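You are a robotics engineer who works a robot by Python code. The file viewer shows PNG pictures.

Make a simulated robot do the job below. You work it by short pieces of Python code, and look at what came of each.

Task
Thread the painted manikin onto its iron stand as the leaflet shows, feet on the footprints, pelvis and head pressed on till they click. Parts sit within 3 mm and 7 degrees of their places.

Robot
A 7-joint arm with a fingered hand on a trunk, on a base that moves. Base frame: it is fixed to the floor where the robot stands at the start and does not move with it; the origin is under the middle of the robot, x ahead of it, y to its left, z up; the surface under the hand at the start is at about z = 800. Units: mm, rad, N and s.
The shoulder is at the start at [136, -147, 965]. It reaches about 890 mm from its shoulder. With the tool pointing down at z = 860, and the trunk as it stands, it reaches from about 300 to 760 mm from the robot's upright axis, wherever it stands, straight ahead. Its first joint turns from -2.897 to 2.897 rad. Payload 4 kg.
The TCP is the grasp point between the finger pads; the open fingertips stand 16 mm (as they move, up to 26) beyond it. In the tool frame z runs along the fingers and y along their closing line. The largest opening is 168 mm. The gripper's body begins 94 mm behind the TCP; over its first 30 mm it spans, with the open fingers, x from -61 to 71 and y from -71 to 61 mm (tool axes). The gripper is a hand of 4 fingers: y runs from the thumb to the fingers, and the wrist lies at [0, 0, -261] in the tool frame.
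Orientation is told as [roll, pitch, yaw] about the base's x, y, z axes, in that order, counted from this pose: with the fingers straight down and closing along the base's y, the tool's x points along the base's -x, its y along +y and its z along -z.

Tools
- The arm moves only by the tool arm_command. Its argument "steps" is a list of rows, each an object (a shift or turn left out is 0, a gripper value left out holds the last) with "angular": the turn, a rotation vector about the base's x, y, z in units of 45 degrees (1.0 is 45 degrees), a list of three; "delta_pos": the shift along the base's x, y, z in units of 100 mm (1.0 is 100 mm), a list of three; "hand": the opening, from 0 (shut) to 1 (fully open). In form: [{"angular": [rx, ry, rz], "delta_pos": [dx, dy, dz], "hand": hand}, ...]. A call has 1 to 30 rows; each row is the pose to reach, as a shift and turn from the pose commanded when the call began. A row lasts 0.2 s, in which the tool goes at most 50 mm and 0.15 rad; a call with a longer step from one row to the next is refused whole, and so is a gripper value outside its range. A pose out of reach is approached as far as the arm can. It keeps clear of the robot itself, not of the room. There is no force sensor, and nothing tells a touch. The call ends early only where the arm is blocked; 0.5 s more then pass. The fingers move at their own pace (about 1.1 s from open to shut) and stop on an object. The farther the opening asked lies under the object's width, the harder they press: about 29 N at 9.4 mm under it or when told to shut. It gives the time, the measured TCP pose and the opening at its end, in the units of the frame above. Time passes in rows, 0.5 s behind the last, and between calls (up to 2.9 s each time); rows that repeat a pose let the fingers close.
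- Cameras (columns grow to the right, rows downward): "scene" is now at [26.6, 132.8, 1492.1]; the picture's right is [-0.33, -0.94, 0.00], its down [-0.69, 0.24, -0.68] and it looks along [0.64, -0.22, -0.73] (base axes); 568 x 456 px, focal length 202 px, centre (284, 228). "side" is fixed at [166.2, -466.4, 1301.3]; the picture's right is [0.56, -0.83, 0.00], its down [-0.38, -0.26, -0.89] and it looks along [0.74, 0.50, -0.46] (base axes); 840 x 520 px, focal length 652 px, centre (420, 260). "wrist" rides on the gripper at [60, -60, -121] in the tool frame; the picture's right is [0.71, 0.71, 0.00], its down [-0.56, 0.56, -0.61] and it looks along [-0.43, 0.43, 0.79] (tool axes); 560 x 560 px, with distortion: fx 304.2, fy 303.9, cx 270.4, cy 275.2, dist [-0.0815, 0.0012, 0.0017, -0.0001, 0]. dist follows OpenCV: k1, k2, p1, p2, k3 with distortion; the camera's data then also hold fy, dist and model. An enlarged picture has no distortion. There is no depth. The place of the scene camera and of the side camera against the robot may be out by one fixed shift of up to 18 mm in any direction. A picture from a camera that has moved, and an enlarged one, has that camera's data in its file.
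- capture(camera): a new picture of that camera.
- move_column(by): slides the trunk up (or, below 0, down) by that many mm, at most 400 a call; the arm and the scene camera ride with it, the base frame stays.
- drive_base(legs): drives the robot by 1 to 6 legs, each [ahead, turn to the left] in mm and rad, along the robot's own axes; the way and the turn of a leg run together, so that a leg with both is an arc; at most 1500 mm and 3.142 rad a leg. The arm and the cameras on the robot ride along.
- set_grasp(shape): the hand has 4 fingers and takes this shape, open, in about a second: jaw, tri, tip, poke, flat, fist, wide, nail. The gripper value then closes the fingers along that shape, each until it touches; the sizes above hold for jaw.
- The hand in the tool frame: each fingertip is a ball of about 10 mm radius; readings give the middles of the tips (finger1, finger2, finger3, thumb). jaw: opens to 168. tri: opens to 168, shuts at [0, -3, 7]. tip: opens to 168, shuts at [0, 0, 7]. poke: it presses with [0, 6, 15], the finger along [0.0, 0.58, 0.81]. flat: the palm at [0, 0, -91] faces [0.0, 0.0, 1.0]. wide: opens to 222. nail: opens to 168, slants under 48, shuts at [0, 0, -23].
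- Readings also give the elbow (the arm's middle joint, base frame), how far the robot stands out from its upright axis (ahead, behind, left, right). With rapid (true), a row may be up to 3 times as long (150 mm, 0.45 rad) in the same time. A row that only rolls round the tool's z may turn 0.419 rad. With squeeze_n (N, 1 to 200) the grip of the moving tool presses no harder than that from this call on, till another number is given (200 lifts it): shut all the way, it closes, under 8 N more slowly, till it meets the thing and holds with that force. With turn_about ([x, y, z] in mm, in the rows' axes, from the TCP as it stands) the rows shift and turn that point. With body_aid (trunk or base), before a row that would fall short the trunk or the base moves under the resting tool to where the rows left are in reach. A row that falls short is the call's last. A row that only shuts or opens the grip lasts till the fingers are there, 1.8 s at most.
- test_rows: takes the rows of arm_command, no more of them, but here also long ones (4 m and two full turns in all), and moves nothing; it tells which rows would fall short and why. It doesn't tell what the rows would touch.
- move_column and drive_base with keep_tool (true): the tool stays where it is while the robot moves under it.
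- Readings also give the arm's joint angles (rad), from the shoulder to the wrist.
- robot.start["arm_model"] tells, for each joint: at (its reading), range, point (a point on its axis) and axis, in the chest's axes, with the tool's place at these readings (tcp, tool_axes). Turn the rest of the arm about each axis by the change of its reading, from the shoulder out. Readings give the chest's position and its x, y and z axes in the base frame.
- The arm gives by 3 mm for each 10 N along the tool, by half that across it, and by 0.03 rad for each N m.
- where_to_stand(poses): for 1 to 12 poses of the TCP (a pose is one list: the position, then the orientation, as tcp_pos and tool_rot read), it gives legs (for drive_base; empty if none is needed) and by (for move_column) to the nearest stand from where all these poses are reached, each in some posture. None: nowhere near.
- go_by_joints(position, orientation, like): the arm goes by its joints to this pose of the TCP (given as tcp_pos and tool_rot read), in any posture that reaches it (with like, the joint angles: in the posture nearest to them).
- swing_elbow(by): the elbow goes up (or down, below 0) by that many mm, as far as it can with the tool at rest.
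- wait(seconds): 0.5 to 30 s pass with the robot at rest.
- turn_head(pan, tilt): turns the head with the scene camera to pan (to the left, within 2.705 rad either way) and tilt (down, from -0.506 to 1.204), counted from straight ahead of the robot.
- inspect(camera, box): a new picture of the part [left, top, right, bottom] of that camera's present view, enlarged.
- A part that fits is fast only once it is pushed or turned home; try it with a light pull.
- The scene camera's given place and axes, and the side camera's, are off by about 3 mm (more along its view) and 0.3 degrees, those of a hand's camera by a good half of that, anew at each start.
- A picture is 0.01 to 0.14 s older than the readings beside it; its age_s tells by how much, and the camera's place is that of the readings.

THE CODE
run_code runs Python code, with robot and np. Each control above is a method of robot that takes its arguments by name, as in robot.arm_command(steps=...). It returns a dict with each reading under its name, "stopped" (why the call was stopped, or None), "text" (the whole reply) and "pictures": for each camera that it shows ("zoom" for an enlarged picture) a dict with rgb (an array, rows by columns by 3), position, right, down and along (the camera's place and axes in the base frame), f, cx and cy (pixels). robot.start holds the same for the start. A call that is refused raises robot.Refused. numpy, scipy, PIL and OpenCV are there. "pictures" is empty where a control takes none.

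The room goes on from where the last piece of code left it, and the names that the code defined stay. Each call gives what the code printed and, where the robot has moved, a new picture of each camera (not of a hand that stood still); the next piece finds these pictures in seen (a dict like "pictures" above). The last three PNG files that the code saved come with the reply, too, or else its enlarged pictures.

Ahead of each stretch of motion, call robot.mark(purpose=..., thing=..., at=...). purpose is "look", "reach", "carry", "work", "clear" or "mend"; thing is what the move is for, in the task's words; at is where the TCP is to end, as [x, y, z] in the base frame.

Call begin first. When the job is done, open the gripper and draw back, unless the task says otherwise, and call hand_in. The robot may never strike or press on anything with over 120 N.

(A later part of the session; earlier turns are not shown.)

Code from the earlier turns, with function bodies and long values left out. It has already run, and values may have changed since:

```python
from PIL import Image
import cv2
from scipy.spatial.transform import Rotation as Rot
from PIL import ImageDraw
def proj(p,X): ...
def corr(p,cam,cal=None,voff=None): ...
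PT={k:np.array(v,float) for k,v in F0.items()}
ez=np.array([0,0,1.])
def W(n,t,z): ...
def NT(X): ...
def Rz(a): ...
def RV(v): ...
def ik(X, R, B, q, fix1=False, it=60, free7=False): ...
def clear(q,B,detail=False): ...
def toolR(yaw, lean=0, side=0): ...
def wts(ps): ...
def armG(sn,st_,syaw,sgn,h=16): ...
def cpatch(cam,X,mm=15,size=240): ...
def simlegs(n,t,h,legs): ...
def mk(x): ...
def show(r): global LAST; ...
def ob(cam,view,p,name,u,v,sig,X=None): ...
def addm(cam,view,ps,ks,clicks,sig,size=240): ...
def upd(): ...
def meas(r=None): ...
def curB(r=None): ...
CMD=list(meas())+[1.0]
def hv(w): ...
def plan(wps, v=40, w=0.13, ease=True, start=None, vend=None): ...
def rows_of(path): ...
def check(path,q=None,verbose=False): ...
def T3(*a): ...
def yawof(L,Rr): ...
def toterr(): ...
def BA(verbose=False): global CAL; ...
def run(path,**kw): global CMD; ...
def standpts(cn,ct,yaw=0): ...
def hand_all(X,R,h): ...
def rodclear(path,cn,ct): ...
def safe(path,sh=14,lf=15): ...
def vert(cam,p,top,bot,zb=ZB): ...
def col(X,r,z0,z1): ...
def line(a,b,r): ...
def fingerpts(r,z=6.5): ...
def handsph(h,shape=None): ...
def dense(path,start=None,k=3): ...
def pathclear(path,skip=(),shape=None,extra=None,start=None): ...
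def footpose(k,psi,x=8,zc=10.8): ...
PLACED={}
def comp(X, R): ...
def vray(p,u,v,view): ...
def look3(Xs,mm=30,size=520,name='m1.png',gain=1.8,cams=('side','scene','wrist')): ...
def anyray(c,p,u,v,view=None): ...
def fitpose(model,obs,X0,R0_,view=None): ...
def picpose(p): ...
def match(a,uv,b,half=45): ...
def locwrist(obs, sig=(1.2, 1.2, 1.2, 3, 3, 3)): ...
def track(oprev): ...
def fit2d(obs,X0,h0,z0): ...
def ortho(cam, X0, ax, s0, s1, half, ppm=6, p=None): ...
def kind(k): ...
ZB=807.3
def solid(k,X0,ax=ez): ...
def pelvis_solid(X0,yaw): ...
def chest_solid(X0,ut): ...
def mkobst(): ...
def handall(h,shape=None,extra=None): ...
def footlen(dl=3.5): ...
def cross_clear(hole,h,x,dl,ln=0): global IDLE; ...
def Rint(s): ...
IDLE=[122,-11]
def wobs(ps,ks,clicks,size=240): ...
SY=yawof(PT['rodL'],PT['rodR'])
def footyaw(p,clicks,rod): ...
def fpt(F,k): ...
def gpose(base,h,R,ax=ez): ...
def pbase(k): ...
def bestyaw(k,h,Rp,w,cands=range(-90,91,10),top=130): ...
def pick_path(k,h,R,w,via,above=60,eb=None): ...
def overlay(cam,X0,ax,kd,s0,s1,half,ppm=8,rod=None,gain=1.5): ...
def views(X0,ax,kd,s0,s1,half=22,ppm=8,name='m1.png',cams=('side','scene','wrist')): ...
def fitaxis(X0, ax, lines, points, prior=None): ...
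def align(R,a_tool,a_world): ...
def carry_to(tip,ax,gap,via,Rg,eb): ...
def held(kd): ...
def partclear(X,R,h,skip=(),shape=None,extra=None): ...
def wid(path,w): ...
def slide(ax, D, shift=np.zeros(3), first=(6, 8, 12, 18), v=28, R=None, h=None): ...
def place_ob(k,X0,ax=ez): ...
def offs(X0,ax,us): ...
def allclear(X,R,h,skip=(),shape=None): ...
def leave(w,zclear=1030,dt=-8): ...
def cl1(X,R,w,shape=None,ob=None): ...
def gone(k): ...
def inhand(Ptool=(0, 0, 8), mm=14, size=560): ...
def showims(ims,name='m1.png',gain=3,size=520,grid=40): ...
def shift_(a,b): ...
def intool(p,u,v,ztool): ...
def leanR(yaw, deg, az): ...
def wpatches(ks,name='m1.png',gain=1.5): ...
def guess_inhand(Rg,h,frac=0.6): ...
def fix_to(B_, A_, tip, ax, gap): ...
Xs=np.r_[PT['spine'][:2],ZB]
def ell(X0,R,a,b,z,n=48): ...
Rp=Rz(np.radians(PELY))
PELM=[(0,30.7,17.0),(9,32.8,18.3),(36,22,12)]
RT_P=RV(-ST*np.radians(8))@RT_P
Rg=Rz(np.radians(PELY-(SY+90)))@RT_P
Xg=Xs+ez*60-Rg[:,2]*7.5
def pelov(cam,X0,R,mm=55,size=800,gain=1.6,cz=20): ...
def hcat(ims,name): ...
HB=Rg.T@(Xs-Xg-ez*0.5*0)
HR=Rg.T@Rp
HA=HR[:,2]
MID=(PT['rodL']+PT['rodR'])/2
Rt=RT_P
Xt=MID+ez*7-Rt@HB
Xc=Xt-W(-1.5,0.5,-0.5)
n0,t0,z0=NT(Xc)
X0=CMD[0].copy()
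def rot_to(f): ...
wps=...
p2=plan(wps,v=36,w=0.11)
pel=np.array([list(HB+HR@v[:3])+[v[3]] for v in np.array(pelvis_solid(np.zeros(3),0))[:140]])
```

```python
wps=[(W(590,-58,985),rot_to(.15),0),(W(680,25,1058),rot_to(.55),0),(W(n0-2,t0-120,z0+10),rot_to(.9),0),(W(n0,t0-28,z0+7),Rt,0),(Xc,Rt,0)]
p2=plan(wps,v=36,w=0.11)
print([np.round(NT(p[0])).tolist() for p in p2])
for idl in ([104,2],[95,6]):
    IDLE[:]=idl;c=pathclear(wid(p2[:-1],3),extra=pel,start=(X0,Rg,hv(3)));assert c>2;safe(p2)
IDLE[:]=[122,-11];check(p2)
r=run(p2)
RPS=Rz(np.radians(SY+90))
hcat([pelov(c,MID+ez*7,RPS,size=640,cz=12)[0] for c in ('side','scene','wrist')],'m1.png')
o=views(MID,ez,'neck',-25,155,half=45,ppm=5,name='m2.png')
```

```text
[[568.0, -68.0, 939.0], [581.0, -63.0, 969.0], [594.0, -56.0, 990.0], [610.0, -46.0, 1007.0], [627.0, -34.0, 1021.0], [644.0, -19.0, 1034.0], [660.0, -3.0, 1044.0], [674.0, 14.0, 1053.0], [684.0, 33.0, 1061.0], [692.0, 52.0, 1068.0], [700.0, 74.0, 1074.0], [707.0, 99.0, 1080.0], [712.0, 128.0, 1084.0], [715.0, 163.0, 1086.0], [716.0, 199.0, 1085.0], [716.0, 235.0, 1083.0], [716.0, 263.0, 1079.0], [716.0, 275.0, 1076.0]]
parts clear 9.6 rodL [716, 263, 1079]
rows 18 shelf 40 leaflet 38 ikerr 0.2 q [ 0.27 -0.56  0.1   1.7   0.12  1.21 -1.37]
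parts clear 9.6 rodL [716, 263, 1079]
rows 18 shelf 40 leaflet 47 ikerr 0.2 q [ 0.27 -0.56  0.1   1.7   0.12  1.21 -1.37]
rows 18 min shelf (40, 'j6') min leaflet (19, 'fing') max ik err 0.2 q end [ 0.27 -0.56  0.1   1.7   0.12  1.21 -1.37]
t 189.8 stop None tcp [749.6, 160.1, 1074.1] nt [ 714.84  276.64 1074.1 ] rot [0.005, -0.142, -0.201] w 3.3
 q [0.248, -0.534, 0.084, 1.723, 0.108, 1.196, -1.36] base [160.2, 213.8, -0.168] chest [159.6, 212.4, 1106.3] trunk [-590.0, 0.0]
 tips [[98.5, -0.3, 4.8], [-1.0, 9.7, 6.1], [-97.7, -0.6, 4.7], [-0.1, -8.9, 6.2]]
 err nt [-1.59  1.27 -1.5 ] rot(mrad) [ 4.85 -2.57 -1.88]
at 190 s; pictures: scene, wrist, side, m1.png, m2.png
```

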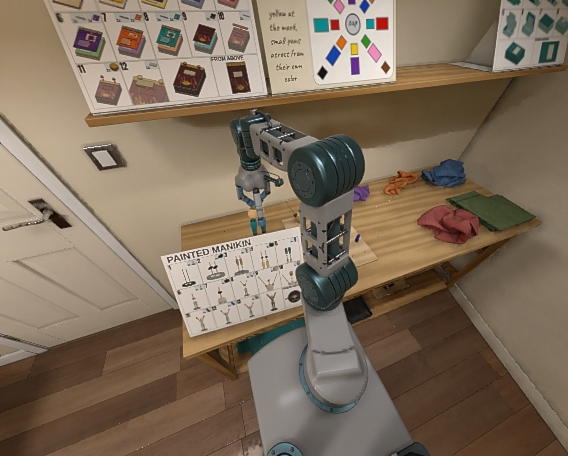

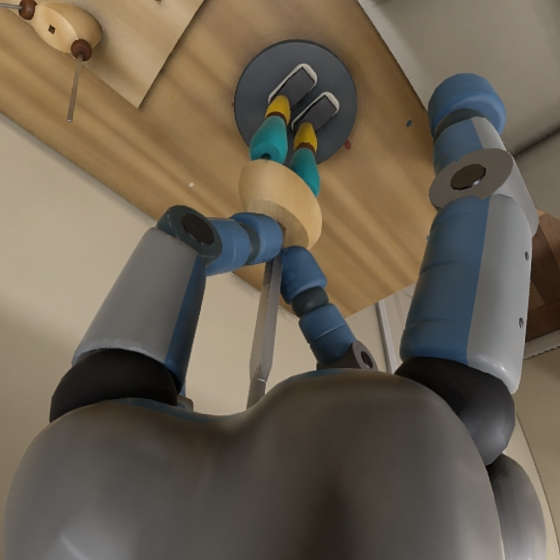

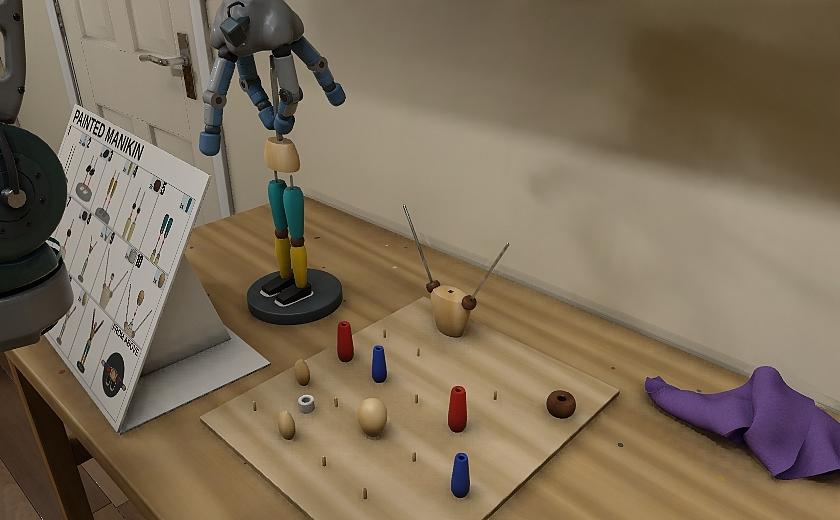

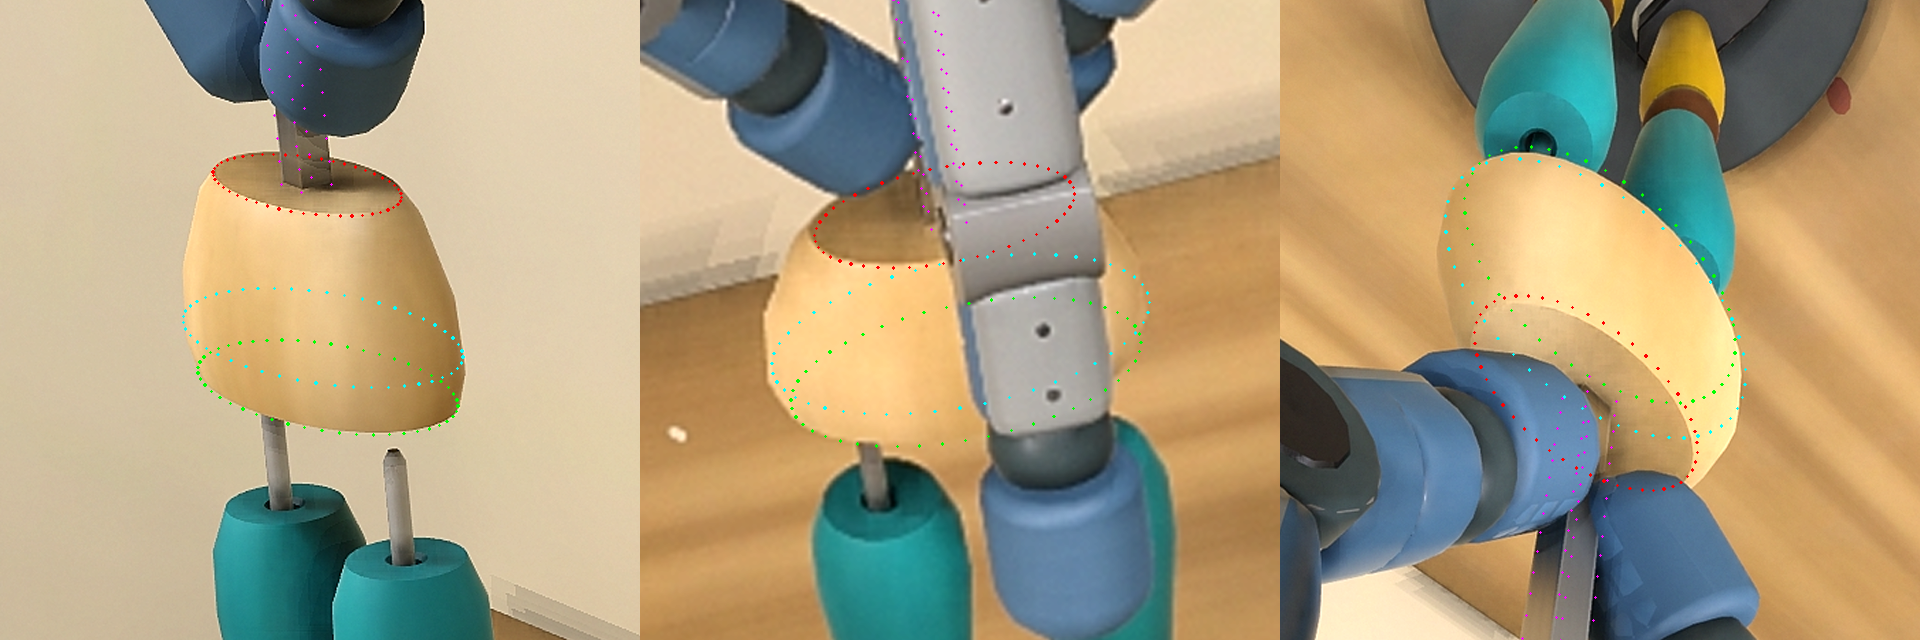

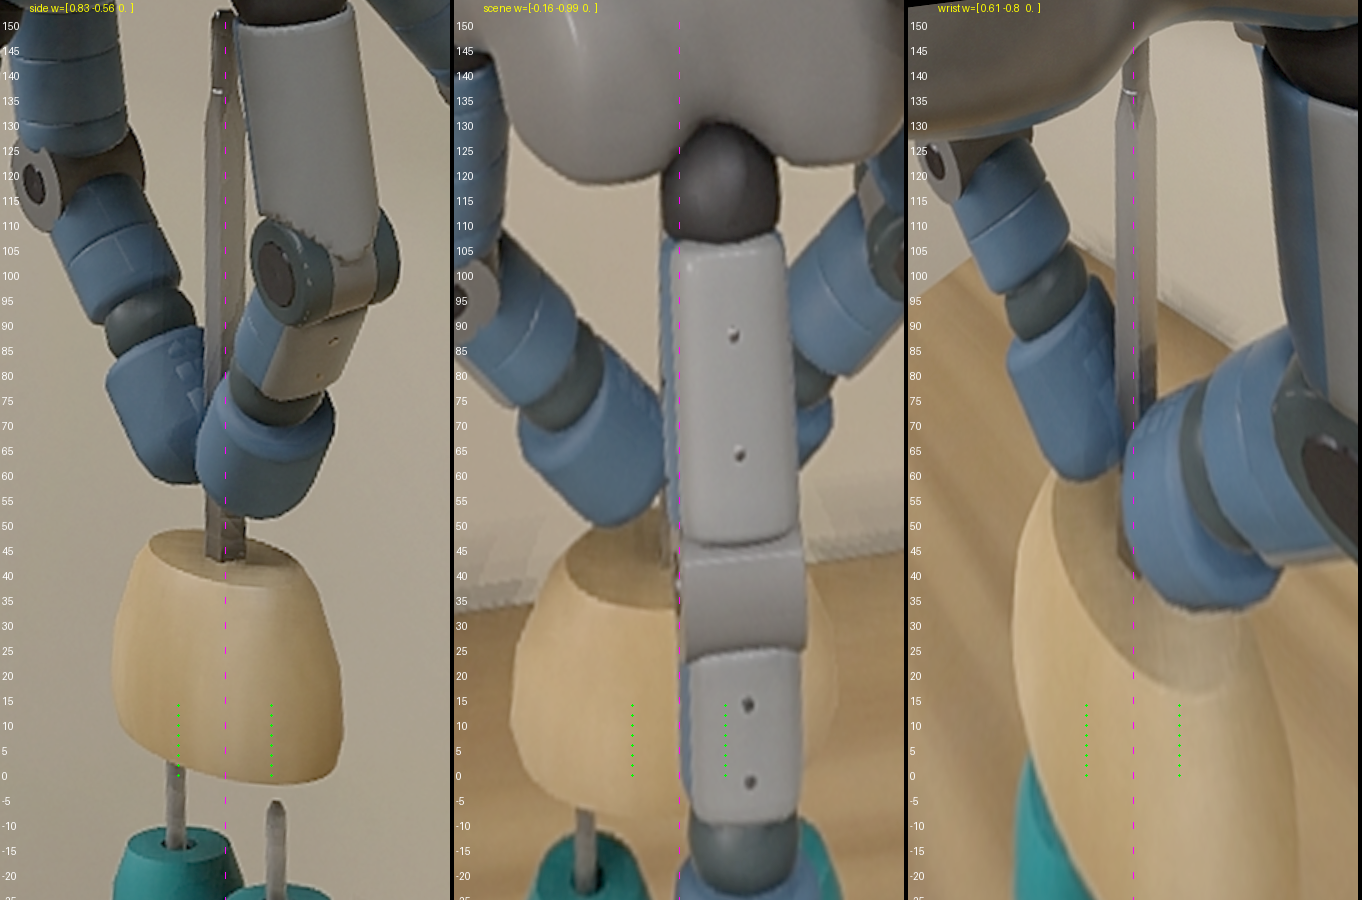

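```python
d=offs(MID,ez,dict(side=.3,scene=-1.0))
X0=CMD[0].copy();sh=-0.8*d
path=[(X0+sh-ez*z,Rt,0) for z in (3.5,7.5,11,16,21)]
robot.mark(purpose='carry',thing='pelvis onto both leg rods',at=[float(x) for x in path[-1][0]])
r=run(path)
hcat([pelov(c,MID-ez*13.7,RPS,size=640,cz=12)[0] for c in ('side','scene')],'m1.png')
o=views(MID,ez,'neck',-45,135,half=45,ppm=5,name='m2.png',cams=('side','wrist'))
```

```text
offset nt [0.95 0.86 0.  ] res [-0.  0.  0.]
t 191.1 stop None tcp [748.3, 158.4, 1054.3] nt [ 713.83  274.76 1054.3 ] rot [0.005, -0.142, -0.201] w 3.3
 q [0.258, -0.541, 0.093, 1.784, 0.089, 1.127, -1.342] base [160.2, 213.8, -0.168] chest [159.6, 212.4, 1106.3] trunk [-590.0, 0.0]
 tips [[97.9, -0.7, 6.0], [-1.0, 9.7, 6.1], [-97.7, -0.6, 4.7], [-0.1, -8.9, 6.2]]
 err nt [-1.84  0.07 -0.3 ] rot(mrad) [ 4.85 -2.57 -1.88]
at 191 s; pictures: scene, wrist, side, m1.png, m2.png
```

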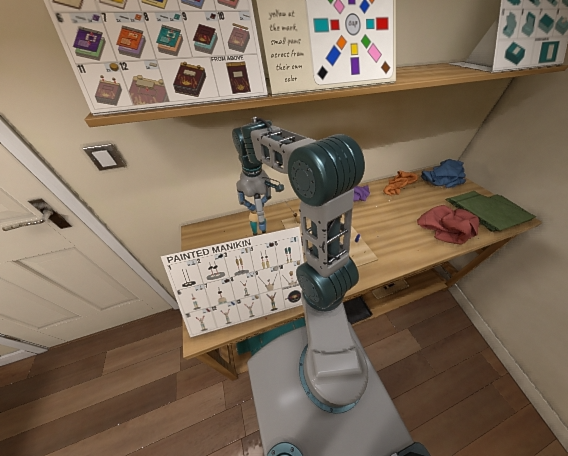

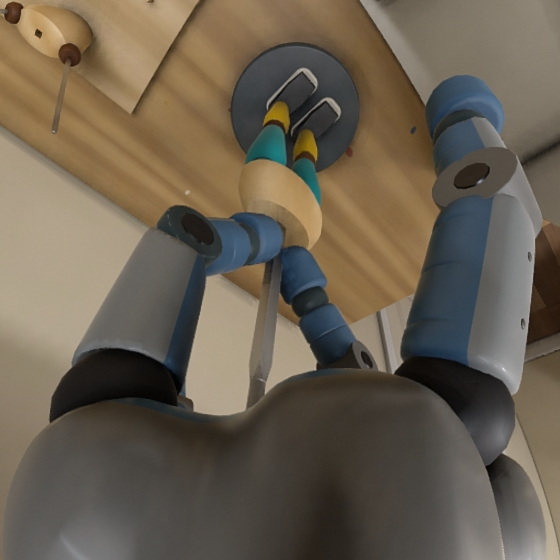

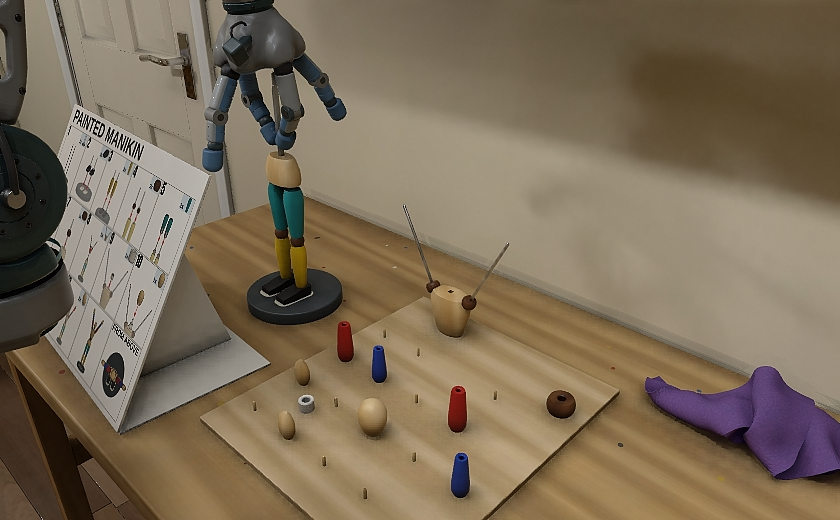

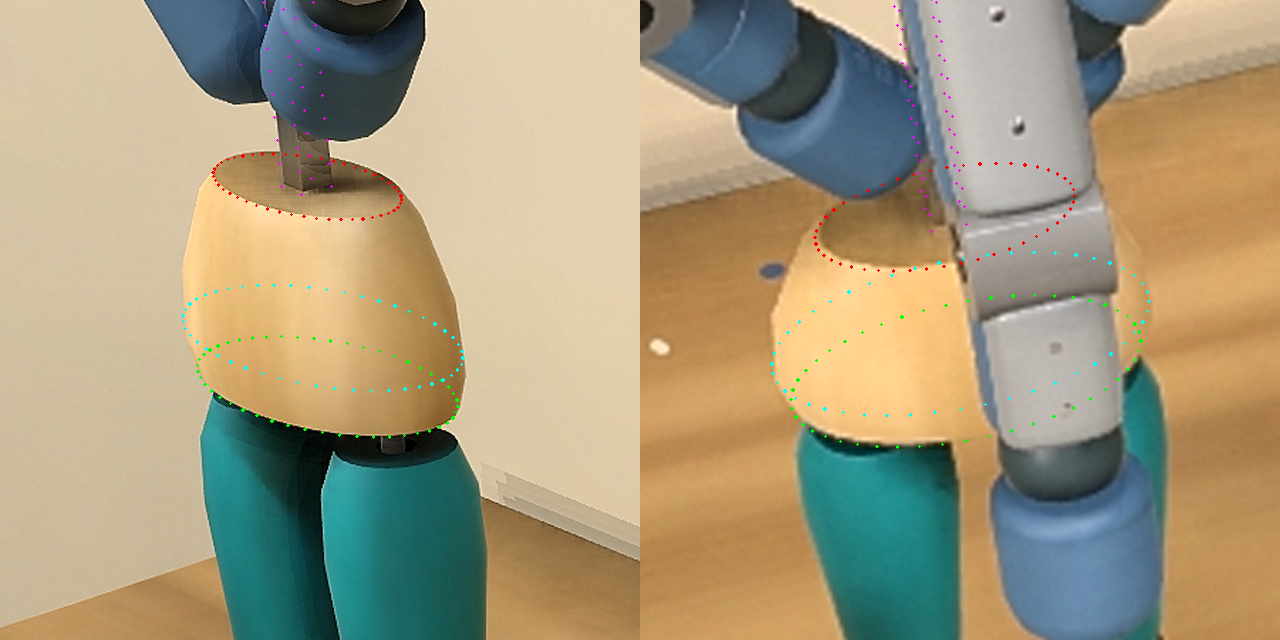

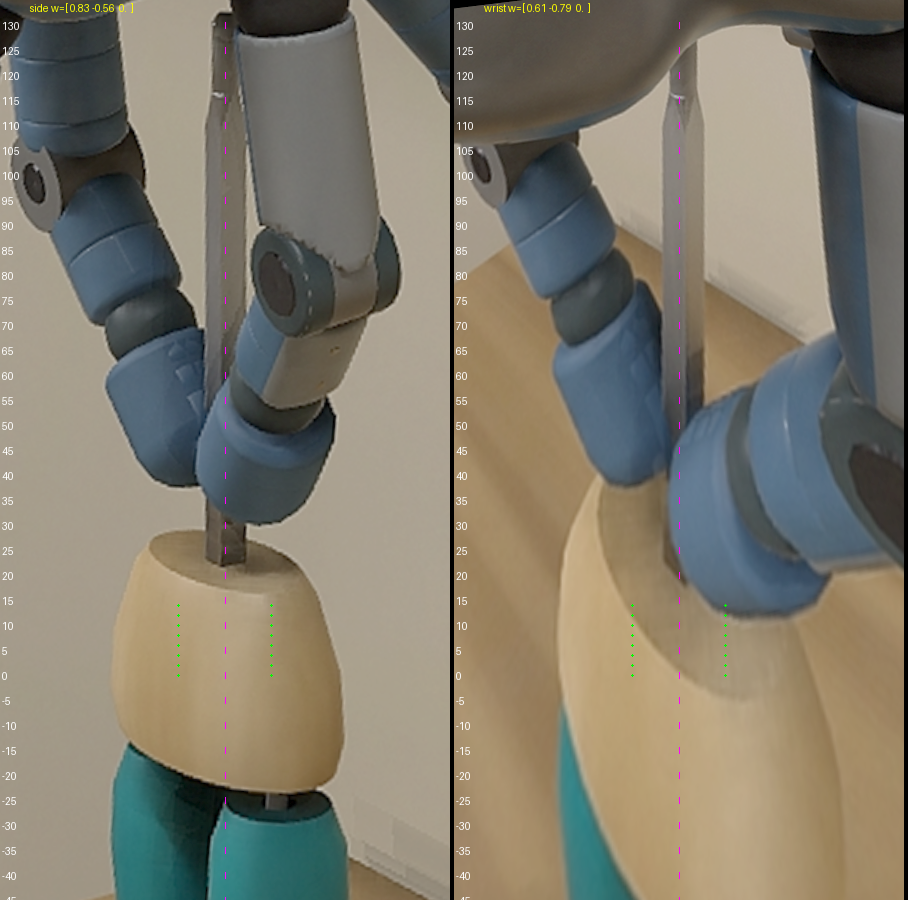

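```python
X0=CMD[0].copy();Xpre=X0.copy()
path=[(X0-ez*z,Rt,0) for z in (3,6,9,11.5)]
robot.mark(purpose='work',thing='pelvis, pressed on till it clicks',at=[float(x) for x in X0-ez*5.5])
r=run(path)
hcat([pelov(c,MID-ez*19,RPS,size=640,cz=12)[0] for c in ('side',)],'m1.png')
o=views(MID,ez,'neck',-45,135,half=45,ppm=5,name='m2.png',cams=('side','wrist'))
```

```text
t 192.4 stop None tcp [749.3, 157.9, 1045.9] nt [ 714.9   274.42 1045.9 ] rot [0.003, -0.144, -0.199] w 3.6
 q [0.26, -0.543, 0.101, 1.799, 0.087, 1.103, -1.342] base [160.2, 213.8, -0.168] chest [159.1, 212.6, 1106.4] trunk [-590.0, 0.0]
 tips [[97.9, -0.7, 6.0], [-1.0, 9.7, 6.1], [-97.7, -0.6, 4.7], [-0.1, -8.9, 6.2]]
 err nt [-0.78 -0.26  2.8 ] rot(mrad) [ 2.79 -4.49 -0.16]
at 192 s; pictures: scene, wrist, side, m1.png, m2.png
```

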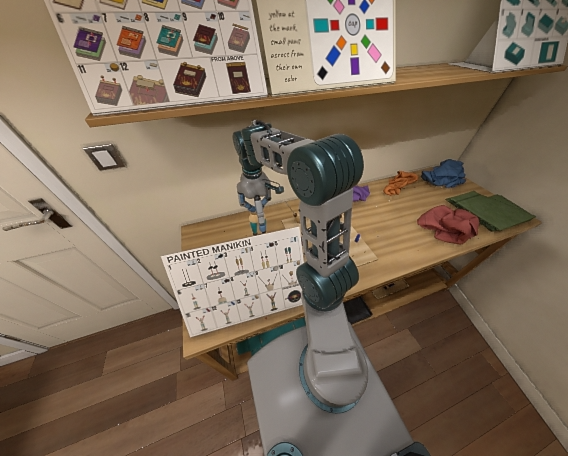

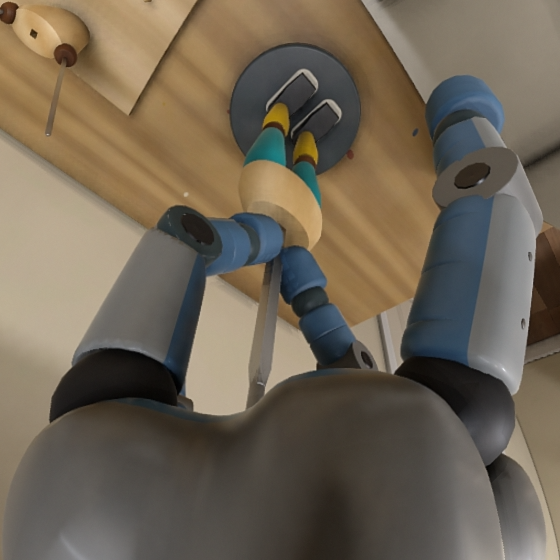

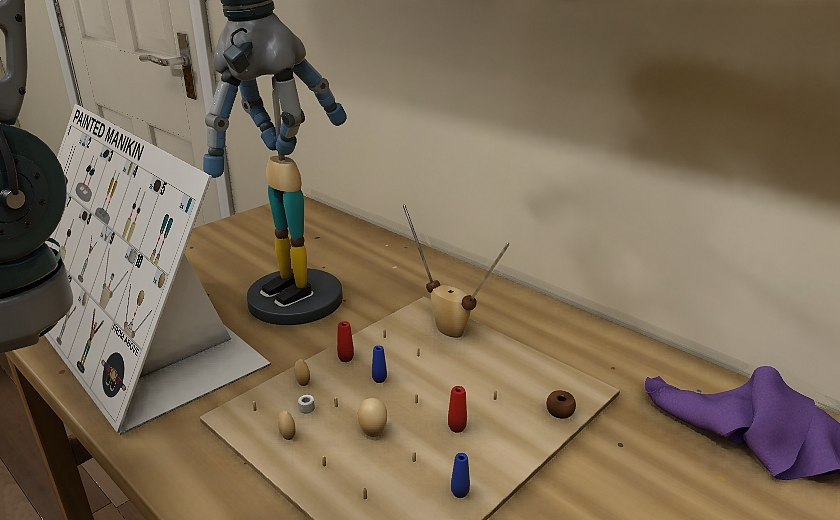

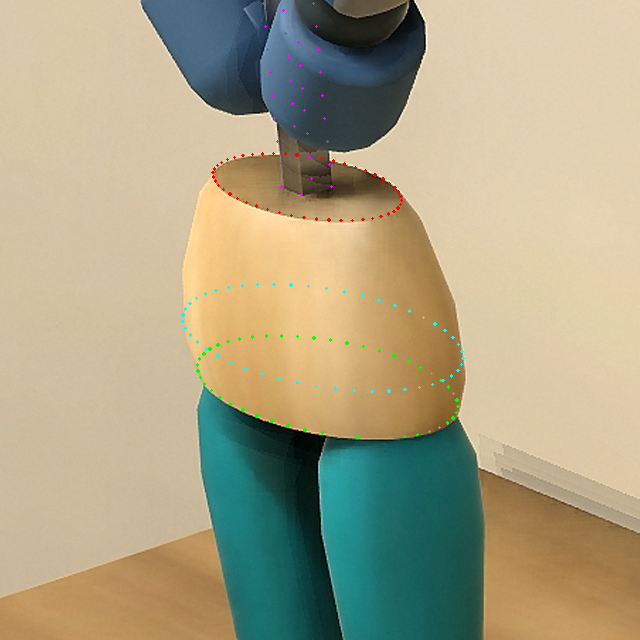

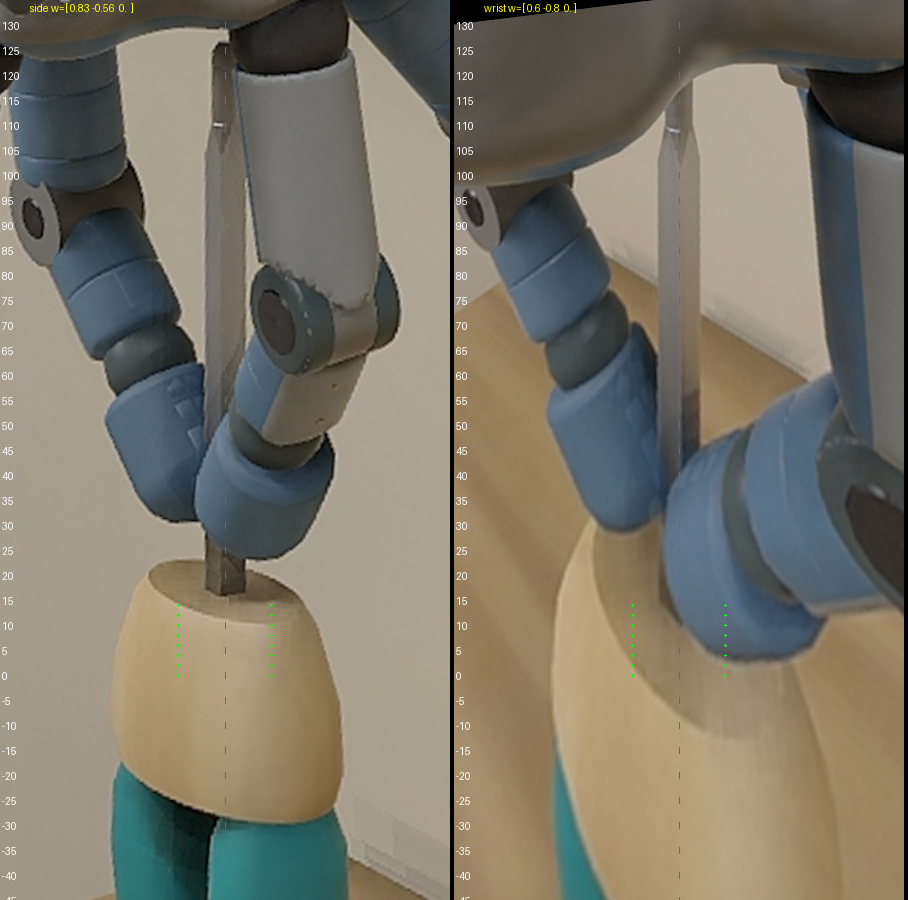

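```python
ref=ortho('side',MID,ez,-45,60,30,ppm=12)[0]
X0=CMD[0].copy()
path=[(X0+ez*z,Rt,0) for z in (3.5,6,7.5)]
robot.mark(purpose='work',thing='pelvis, light pull to check the click',at=[float(x) for x in X0+ez*5])
r=run(path)
now=ortho('side',MID,ez,-45,60,30,ppm=12)[0]
def dshift(a,b,box,ppm=12):
    g=lambda x:cv2.GaussianBlur(cv2.cvtColor(x,cv2.COLOR_RGB2GRAY).astype(np.float32),(0,0),1.2)
    l,t,r_,b_=box;T=g(a)[t:b_,l:r_];m=cv2.matchTemplate(g(b),T,cv2.TM_CCOEFF_NORMED);_,v,_,p=cv2.minMaxLoc(m);return round((p[0]-l)/ppm,2),round(-(p[1]-t)/ppm,2),round(v,3)
print('pelvis',dshift(ref,now,(80,470,650,760)),'fingers',dshift(ref,now,(80,100,650,400)),'thighs',dshift(ref,now,(60,1110,660,1220)))
Image.fromarray(np.clip(np.hstack([ref,now])*1.5,0,255).astype(np.uint8)).resize((1080,945)).save('m1.png')
```

```text
t 193.2 stop None tcp [748.9, 159.1, 1047.8] nt [ 714.31  275.54 1047.8 ] rot [0.001, -0.135, -0.2] w 3.3
 q [0.257, -0.541, 0.103, 1.787, 0.093, 1.121, -1.346] base [160.2, 213.8, -0.168] chest [161.3, 212.2, 1106.7] trunk [-590.0, 0.0]
 tips [[97.9, -0.7, 6.0], [-1.0, 9.7, 6.1], [-97.7, -0.6, 4.7], [-0.1, -8.9, 6.2]]
 err nt [-1.36  0.86 -2.8 ] rot(mrad) [ 1.18  4.58 -1.45]
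pelvis (0.0, 0.0, 0.995) fingers (0.08, 1.58, 0.993) thighs (0.0, 0.0, 0.999)
at 193 s; pictures: scene, wrist, side, m1.png
```

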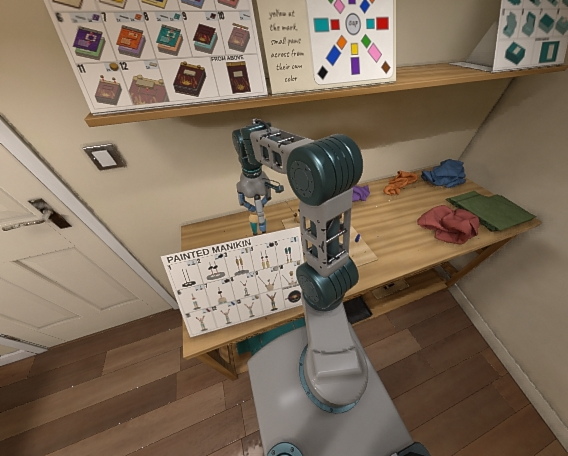

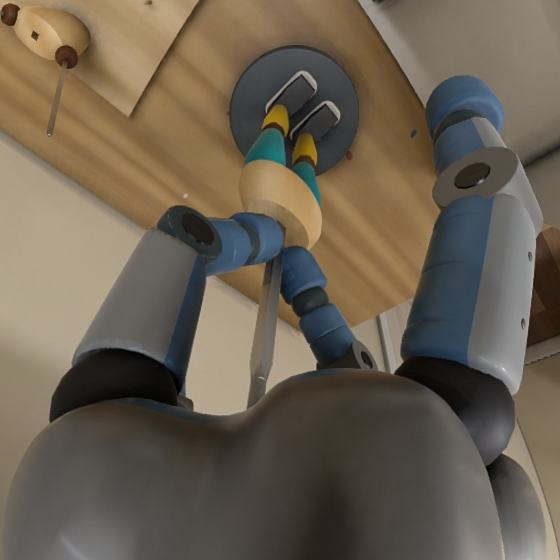

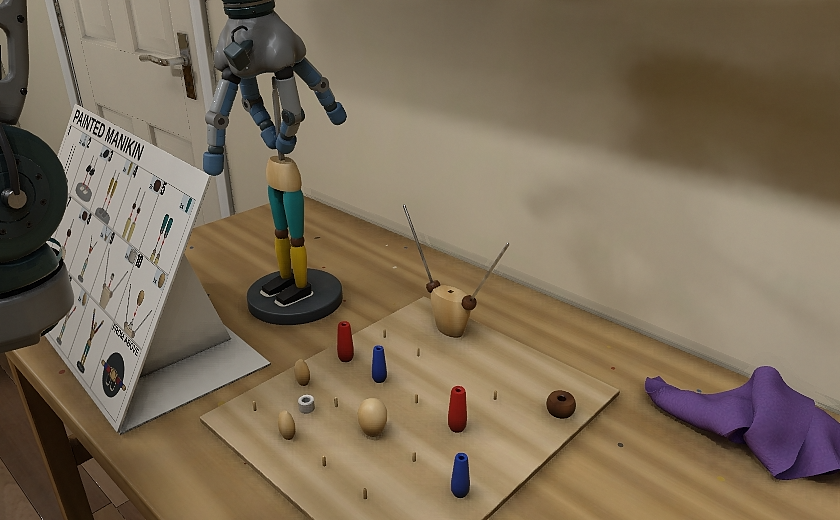

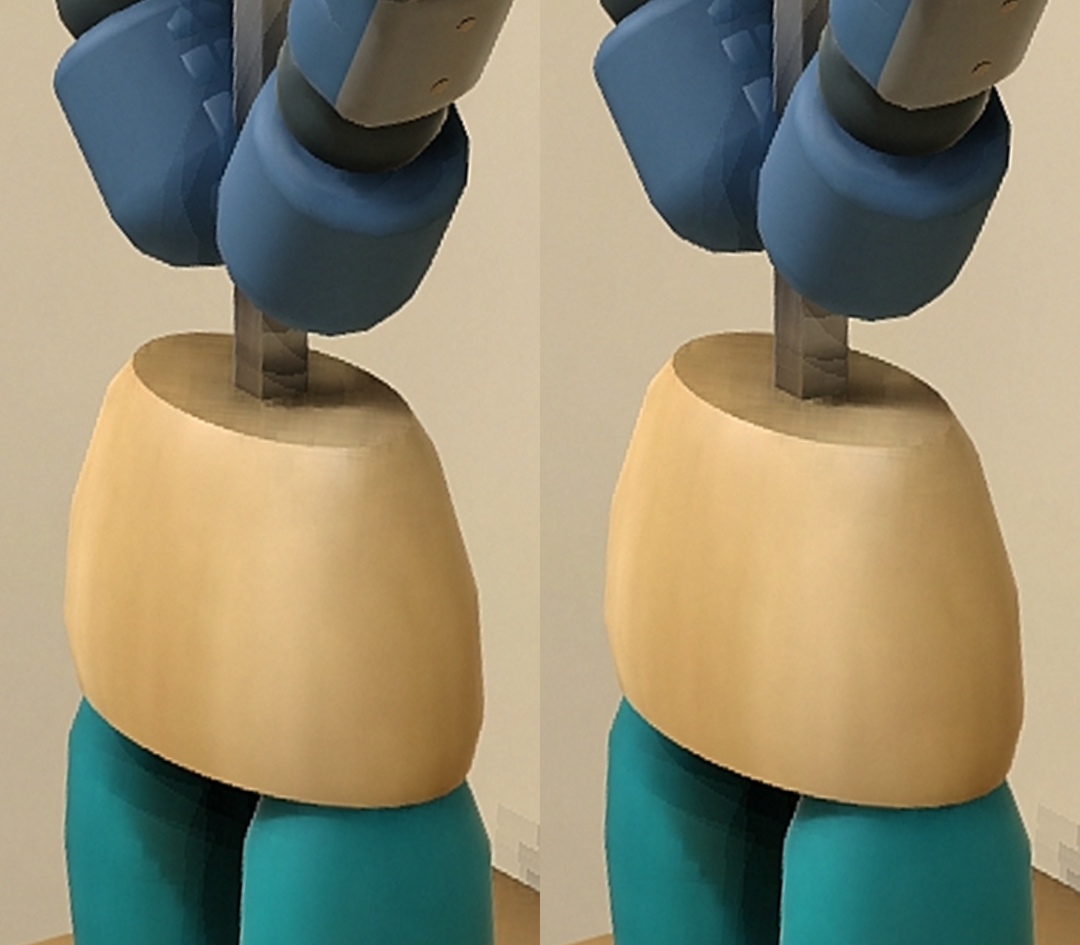

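```python
X0=CMD[0].copy()
r=run([(X0+ez*2.2,Rt,0)])
now=ortho('side',MID,ez,-45,60,30,ppm=12)[0]
print('pelvis',dshift(ref,now,(80,470,650,760)),'fingers',dshift(ref,now,(80,100,650,400)),'thighs',dshift(ref,now,(60,1110,660,1220)))
```

```text
t 193.7 stop None tcp [747.8, 159.1, 1047.6] nt [ 713.23  275.37 1047.6 ] rot [0.0, -0.134, -0.197] w 3.1
 q [0.255, -0.539, 0.103, 1.784, 0.094, 1.124, -1.346] base [160.2, 213.8, -0.168] chest [161.4, 212.1, 1106.8] trunk [-590.0, 0.0]
 tips [[97.9, -0.7, 6.0], [-1.0, 9.7, 6.1], [-97.7, -0.6, 4.7], [-0.1, -8.9, 6.2]]
 err nt [-2.45  0.68 -5.2 ] rot(mrad) [0.22 5.62 1.41]
pelvis (0.0, 0.0, 0.992) fingers (0.17, 2.25, 0.989) thighs (0.0, 0.0, 0.999)
at 194 s; pictures: scene, wrist, side, 981_zoom.png
```

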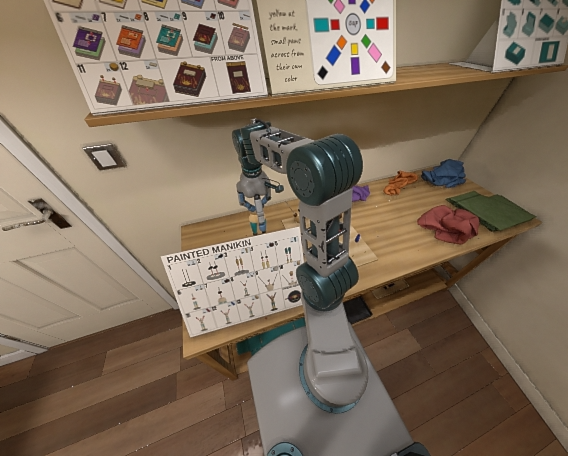

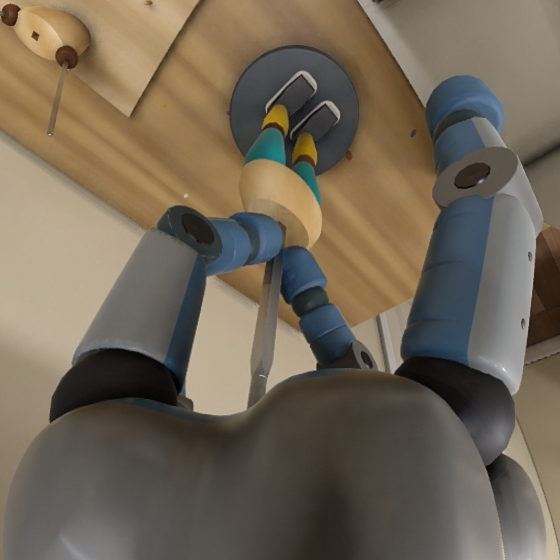

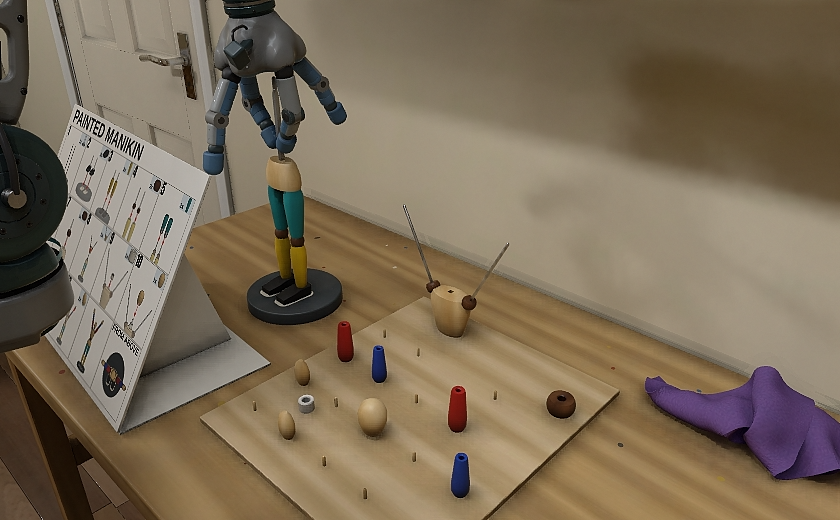

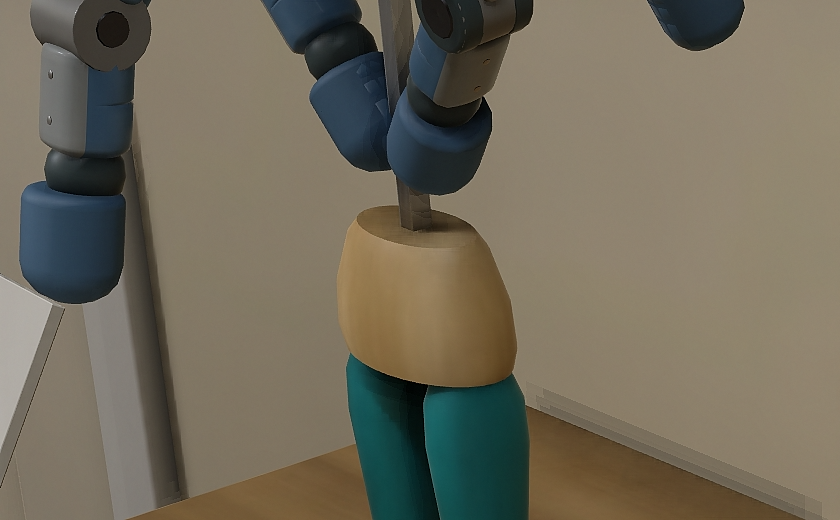

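```python
ZP=981.4;PB=np.r_[MID[:2],ZP];PT['tipS']=PB+ez*146
PLACED['pelvisp']=pelvis_solid(PB,SY+90);mkobst()
q0=np.array(LAST['joint angles'])
for z in (1100,1155,1190,1205):
    for ln in (4,6,8,10,12):
        R=toolR(SY-45,ln);X=np.r_[MID[:2],z]-R[:,2]*9+ez*(-9)
        q,e=ik(X,R,curB(),q0);print(z,ln,round(e,1),clear(q,curB()),q)
```

```text
1100 4 0.0 (17, 'j6', 87, 'l1') [-0.43 -0.28  0.51  1.49  0.8   0.94 -0.81]
1100 6 0.0 (27, 'j6', 87, 'l1') [-0.43 -0.3   0.47  1.54  0.83  0.9  -0.83]
1100 8 0.0 (37, 'j6', 87, 'l1') [-0.43 -0.31  0.44  1.59  0.86  0.85 -0.84]
1100 10 0.0 (46, 'j6', 86, 'l1') [-0.43 -0.32  0.4   1.63  0.88  0.8  -0.84]
1100 12 0.0 (56, 'j6', 86, 'l1') [-0.44 -0.33  0.37  1.68  0.89  0.76 -0.85]
1155 4 0.2 (20, 'j6', 80, 'l1') [-0.97  0.62  0.44  1.38  0.18  1.12 -0.55]
1155 6 0.1 (29, 'hand', 77, 'l1') [-0.77  0.1   0.42  1.41  1.22  1.07 -1.28]
1155 8 0.1 (35, 'hand', 80, 'l1') [-0.58 -0.19  0.44  1.39  1.28  1.03 -1.23]
1155 10 0.1 (42, 'hand', 84, 'l1') [-0.49 -0.32  0.43  1.41  1.24  0.99 -1.15]
1155 12 0.0 (49, 'hand', 86, 'l1') [-0.44 -0.38  0.41  1.45  1.19  0.95 -1.09]
1190 4 0.0 (18, 'hand', 92, 'l1') [-0.36 -0.33  0.62  1.01  0.57  1.31 -0.61]
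1190 6 0.0 (25, 'hand', 93, 'l1') [-0.34 -0.34  0.59  1.06  0.46  1.26 -0.51]
1190 8 0.0 (29, 'hand', 94, 'l1') [-0.33 -0.33  0.57  1.09  0.29  1.22 -0.36]
1190 10 0.1 (32, 'hand', 77, 'l1') [-0.73  0.3   0.42  1.29 -0.06  1.13 -0.24]
1190 12 0.1 (36, 'hand', 81, 'l1') [-1.03  0.49  0.31  1.43  1.13  1.06 -1.32]
1205 4 0.0 (12, 'hand', 90, 'l1') [-0.38 -0.3   0.64  0.93  0.6   1.37 -0.64]
1205 6 0.1 (16, 'hand', 92, 'l1') [-0.35 -0.34  0.61  0.97  0.53  1.33 -0.56]
1205 8 0.0 (20, 'hand', 94, 'l1') [-0.33 -0.36  0.59  1.01  0.42  1.28 -0.47]
1205 10 0.1 (21, 'hand', 95, 'l1') [-0.32 -0.35  0.57  1.05  0.27  1.24 -0.33]
1205 12 0.2 (23, 'hand', 87, 'l1') [-0.43 -0.15  0.5   1.14  0.    1.19 -0.15]
at 194 s; pictures: none, as the robot has not moved
```

```python
Xr=CMD[0]-ez*4.2
st=(Xr,Rt,hv(44));IDLE[:]=[122,-11]
n0,t0,z0=NT(Xr)
Rm=toolR(SY-25,7);Xm=W(725,70,1095)
p2=plan([(W(n0,t0,1110),Rt,hv(44)),(W(n0-1,t0-6,1157),Rt,hv(44)),(W(n0,t0-75,1165),toolR(SY-8,8),hv(60)),(Xm,Rm,hv(100))],v=42,start=st)
print([np.round(NT(p[0])).tolist() for p in p2])
safe(p2);c=pathclear(p2,start=st);assert c>3
k='waist';Rg=toolR(SY-45,6);w=48
Xg=pbase(k)+ez*9-Rg[:,2]*12.4;Xc=Xg-W(-1.3,-1.4,0)
SHAPE='jaw';st2=(Xm,Rm,1.0)
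p3=plan([(W(745,-95,1000),Rg,hv(70)),(Xc+ez*85+W(-2,6,0),Rg,hv(w)),(Xc+ez*24,Rg,hv(w))],v=42,start=st2)
print([np.round(NT(p[0])).tolist() for p in p3])
safe(p3);c=pathclear(p3,skip=(k,),start=st2);assert c>8
SHAPE='tip'
robot.mark(purpose='clear',thing='pelvis',at=[float(x) for x in W(n0,t0,1157)])
r=run([(Xr,Rt,0),st],squeeze_n=16)
robot.mark(purpose='reach',thing='big brown waist bead',at=[float(x) for x in Xg])
r=run(p2)
r=robot.set_grasp(shape='jaw');show(r);CMD[2]=1.0;SHAPE='jaw'
r=run(p3)
PT['pegT']=W(729.1,-86.9,ZB+10)
ps,ks=wpatches(['waist','redR','blueR','pegT','chest'])
o=views(PB,ez,'neck',-45,160,half=45,ppm=5,name='m2.png',cams=('side','scene'))
```

```text
[[716.0, 275.0, 1068.0], [716.0, 275.0, 1106.0], [715.0, 272.0, 1144.0], [715.0, 245.0, 1162.0], [716.0, 206.0, 1165.0], [717.0, 169.0, 1161.0], [719.0, 133.0, 1147.0], [722.0, 102.0, 1125.0], [724.0, 79.0, 1105.0], [725.0, 70.0, 1095.0]]
rows 10 shelf 25 leaflet 17 ikerr 0.2 q [ 0.51 -0.92  0.98  0.8   0.8   1.11 -1.47]
parts clear 10.0 pelvisp [715, 254, 1156]
[[726.0, 50.0, 1090.0], [730.0, 11.0, 1075.0], [734.0, -25.0, 1056.0], [738.0, -59.0, 1032.0], [744.0, -90.0, 1005.0], [751.0, -117.0, 975.0], [758.0, -138.0, 940.0], [762.0, -148.0, 900.0], [763.0, -152.0, 867.0], [763.0, -152.0, 853.0]]
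rows 10 shelf 22 leaflet 110 ikerr 0.0 q [-0.03  0.2   1.32  1.05  0.58  0.54 -1.49]
parts clear 28.8 chest [746, -99, 995]
t 195.3 stop None tcp [747.7, 159.2, 1047.7] nt [ 713.11  275.45 1047.7 ] rot [0.001, -0.136, -0.198] w 44.5
 q [0.257, -0.539, 0.103, 1.791, 0.093, 1.115, -1.346] base [160.2, 213.8, -0.168] chest [160.8, 212.0, 1106.9] trunk [-590.0, 0.0]
 tips [[123.2, 0.4, -12.7], [0.6, 31.1, 6.3], [-122.8, -0.2, -12.0], [-0.4, -30.6, 7.6]]
 err nt [-2.56  0.77 -0.9 ] rot(mrad) [1.13 3.58 0.55]
t 197.9 stop None tcp [724.7, -45.4, 1095.6] nt [ 722.76   69.79 1095.6 ] rot [0.055, -0.105, -0.636] w 98.9
 q [0.873, -0.784, 0.318, 1.344, -0.066, 1.361, -1.134] base [160.1, 213.8, -0.168] chest [160.3, 211.4, 1106.7] trunk [-590.0, 0.0]
 tips [[123.5, -0.7, -13.2], [-0.1, 58.9, 6.1], [-124.8, -0.6, -11.7], [-0.2, -58.7, 7.0]]
 err nt [-2.24 -0.21  0.6 ] rot(mrad) [0.57 3.69 1.67]
t 198.8 stop None tcp [724.6, -45.1, 1096.0] nt [ 722.61   70.07 1096.  ] rot [0.055, -0.106, -0.637] w 167.7
 q [0.873, -0.784, 0.316, 1.344, -0.061, 1.361, -1.138] base [160.2, 213.8, -0.168] chest [160.1, 211.3, 1106.7] trunk [-590.0, 0.0]
 tips [[94.6, 0.2, 6.5], [0.1, 92.8, 7.3], [-94.5, -0.4, 7.1], [-0.5, -92.1, 6.9]]
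t 201.2 stop None tcp [725.3, -269.7, 852.8] nt [ 758.83 -151.59  852.8 ] rot [0.082, -0.074, -0.987] w 47.2
 q [0.918, -0.401, 1.03, 1.016, -0.106, 1.002, -1.182] base [160.2, 213.8, -0.168] chest [159.7, 212.3, 1106.2] trunk [-590.0, 0.0]
 tips [[30.9, 0.4, 5.7], [0.0, 32.0, 5.6], [-31.5, 0.0, 6.1], [0.4, -32.3, 6.0]]
 err nt [-4.61  0.57  0.17] rot(mrad) [ 1.12 -5.67 -0.09]
at 201 s; pictures: scene, wrist, side, m1.png, m2.png
```

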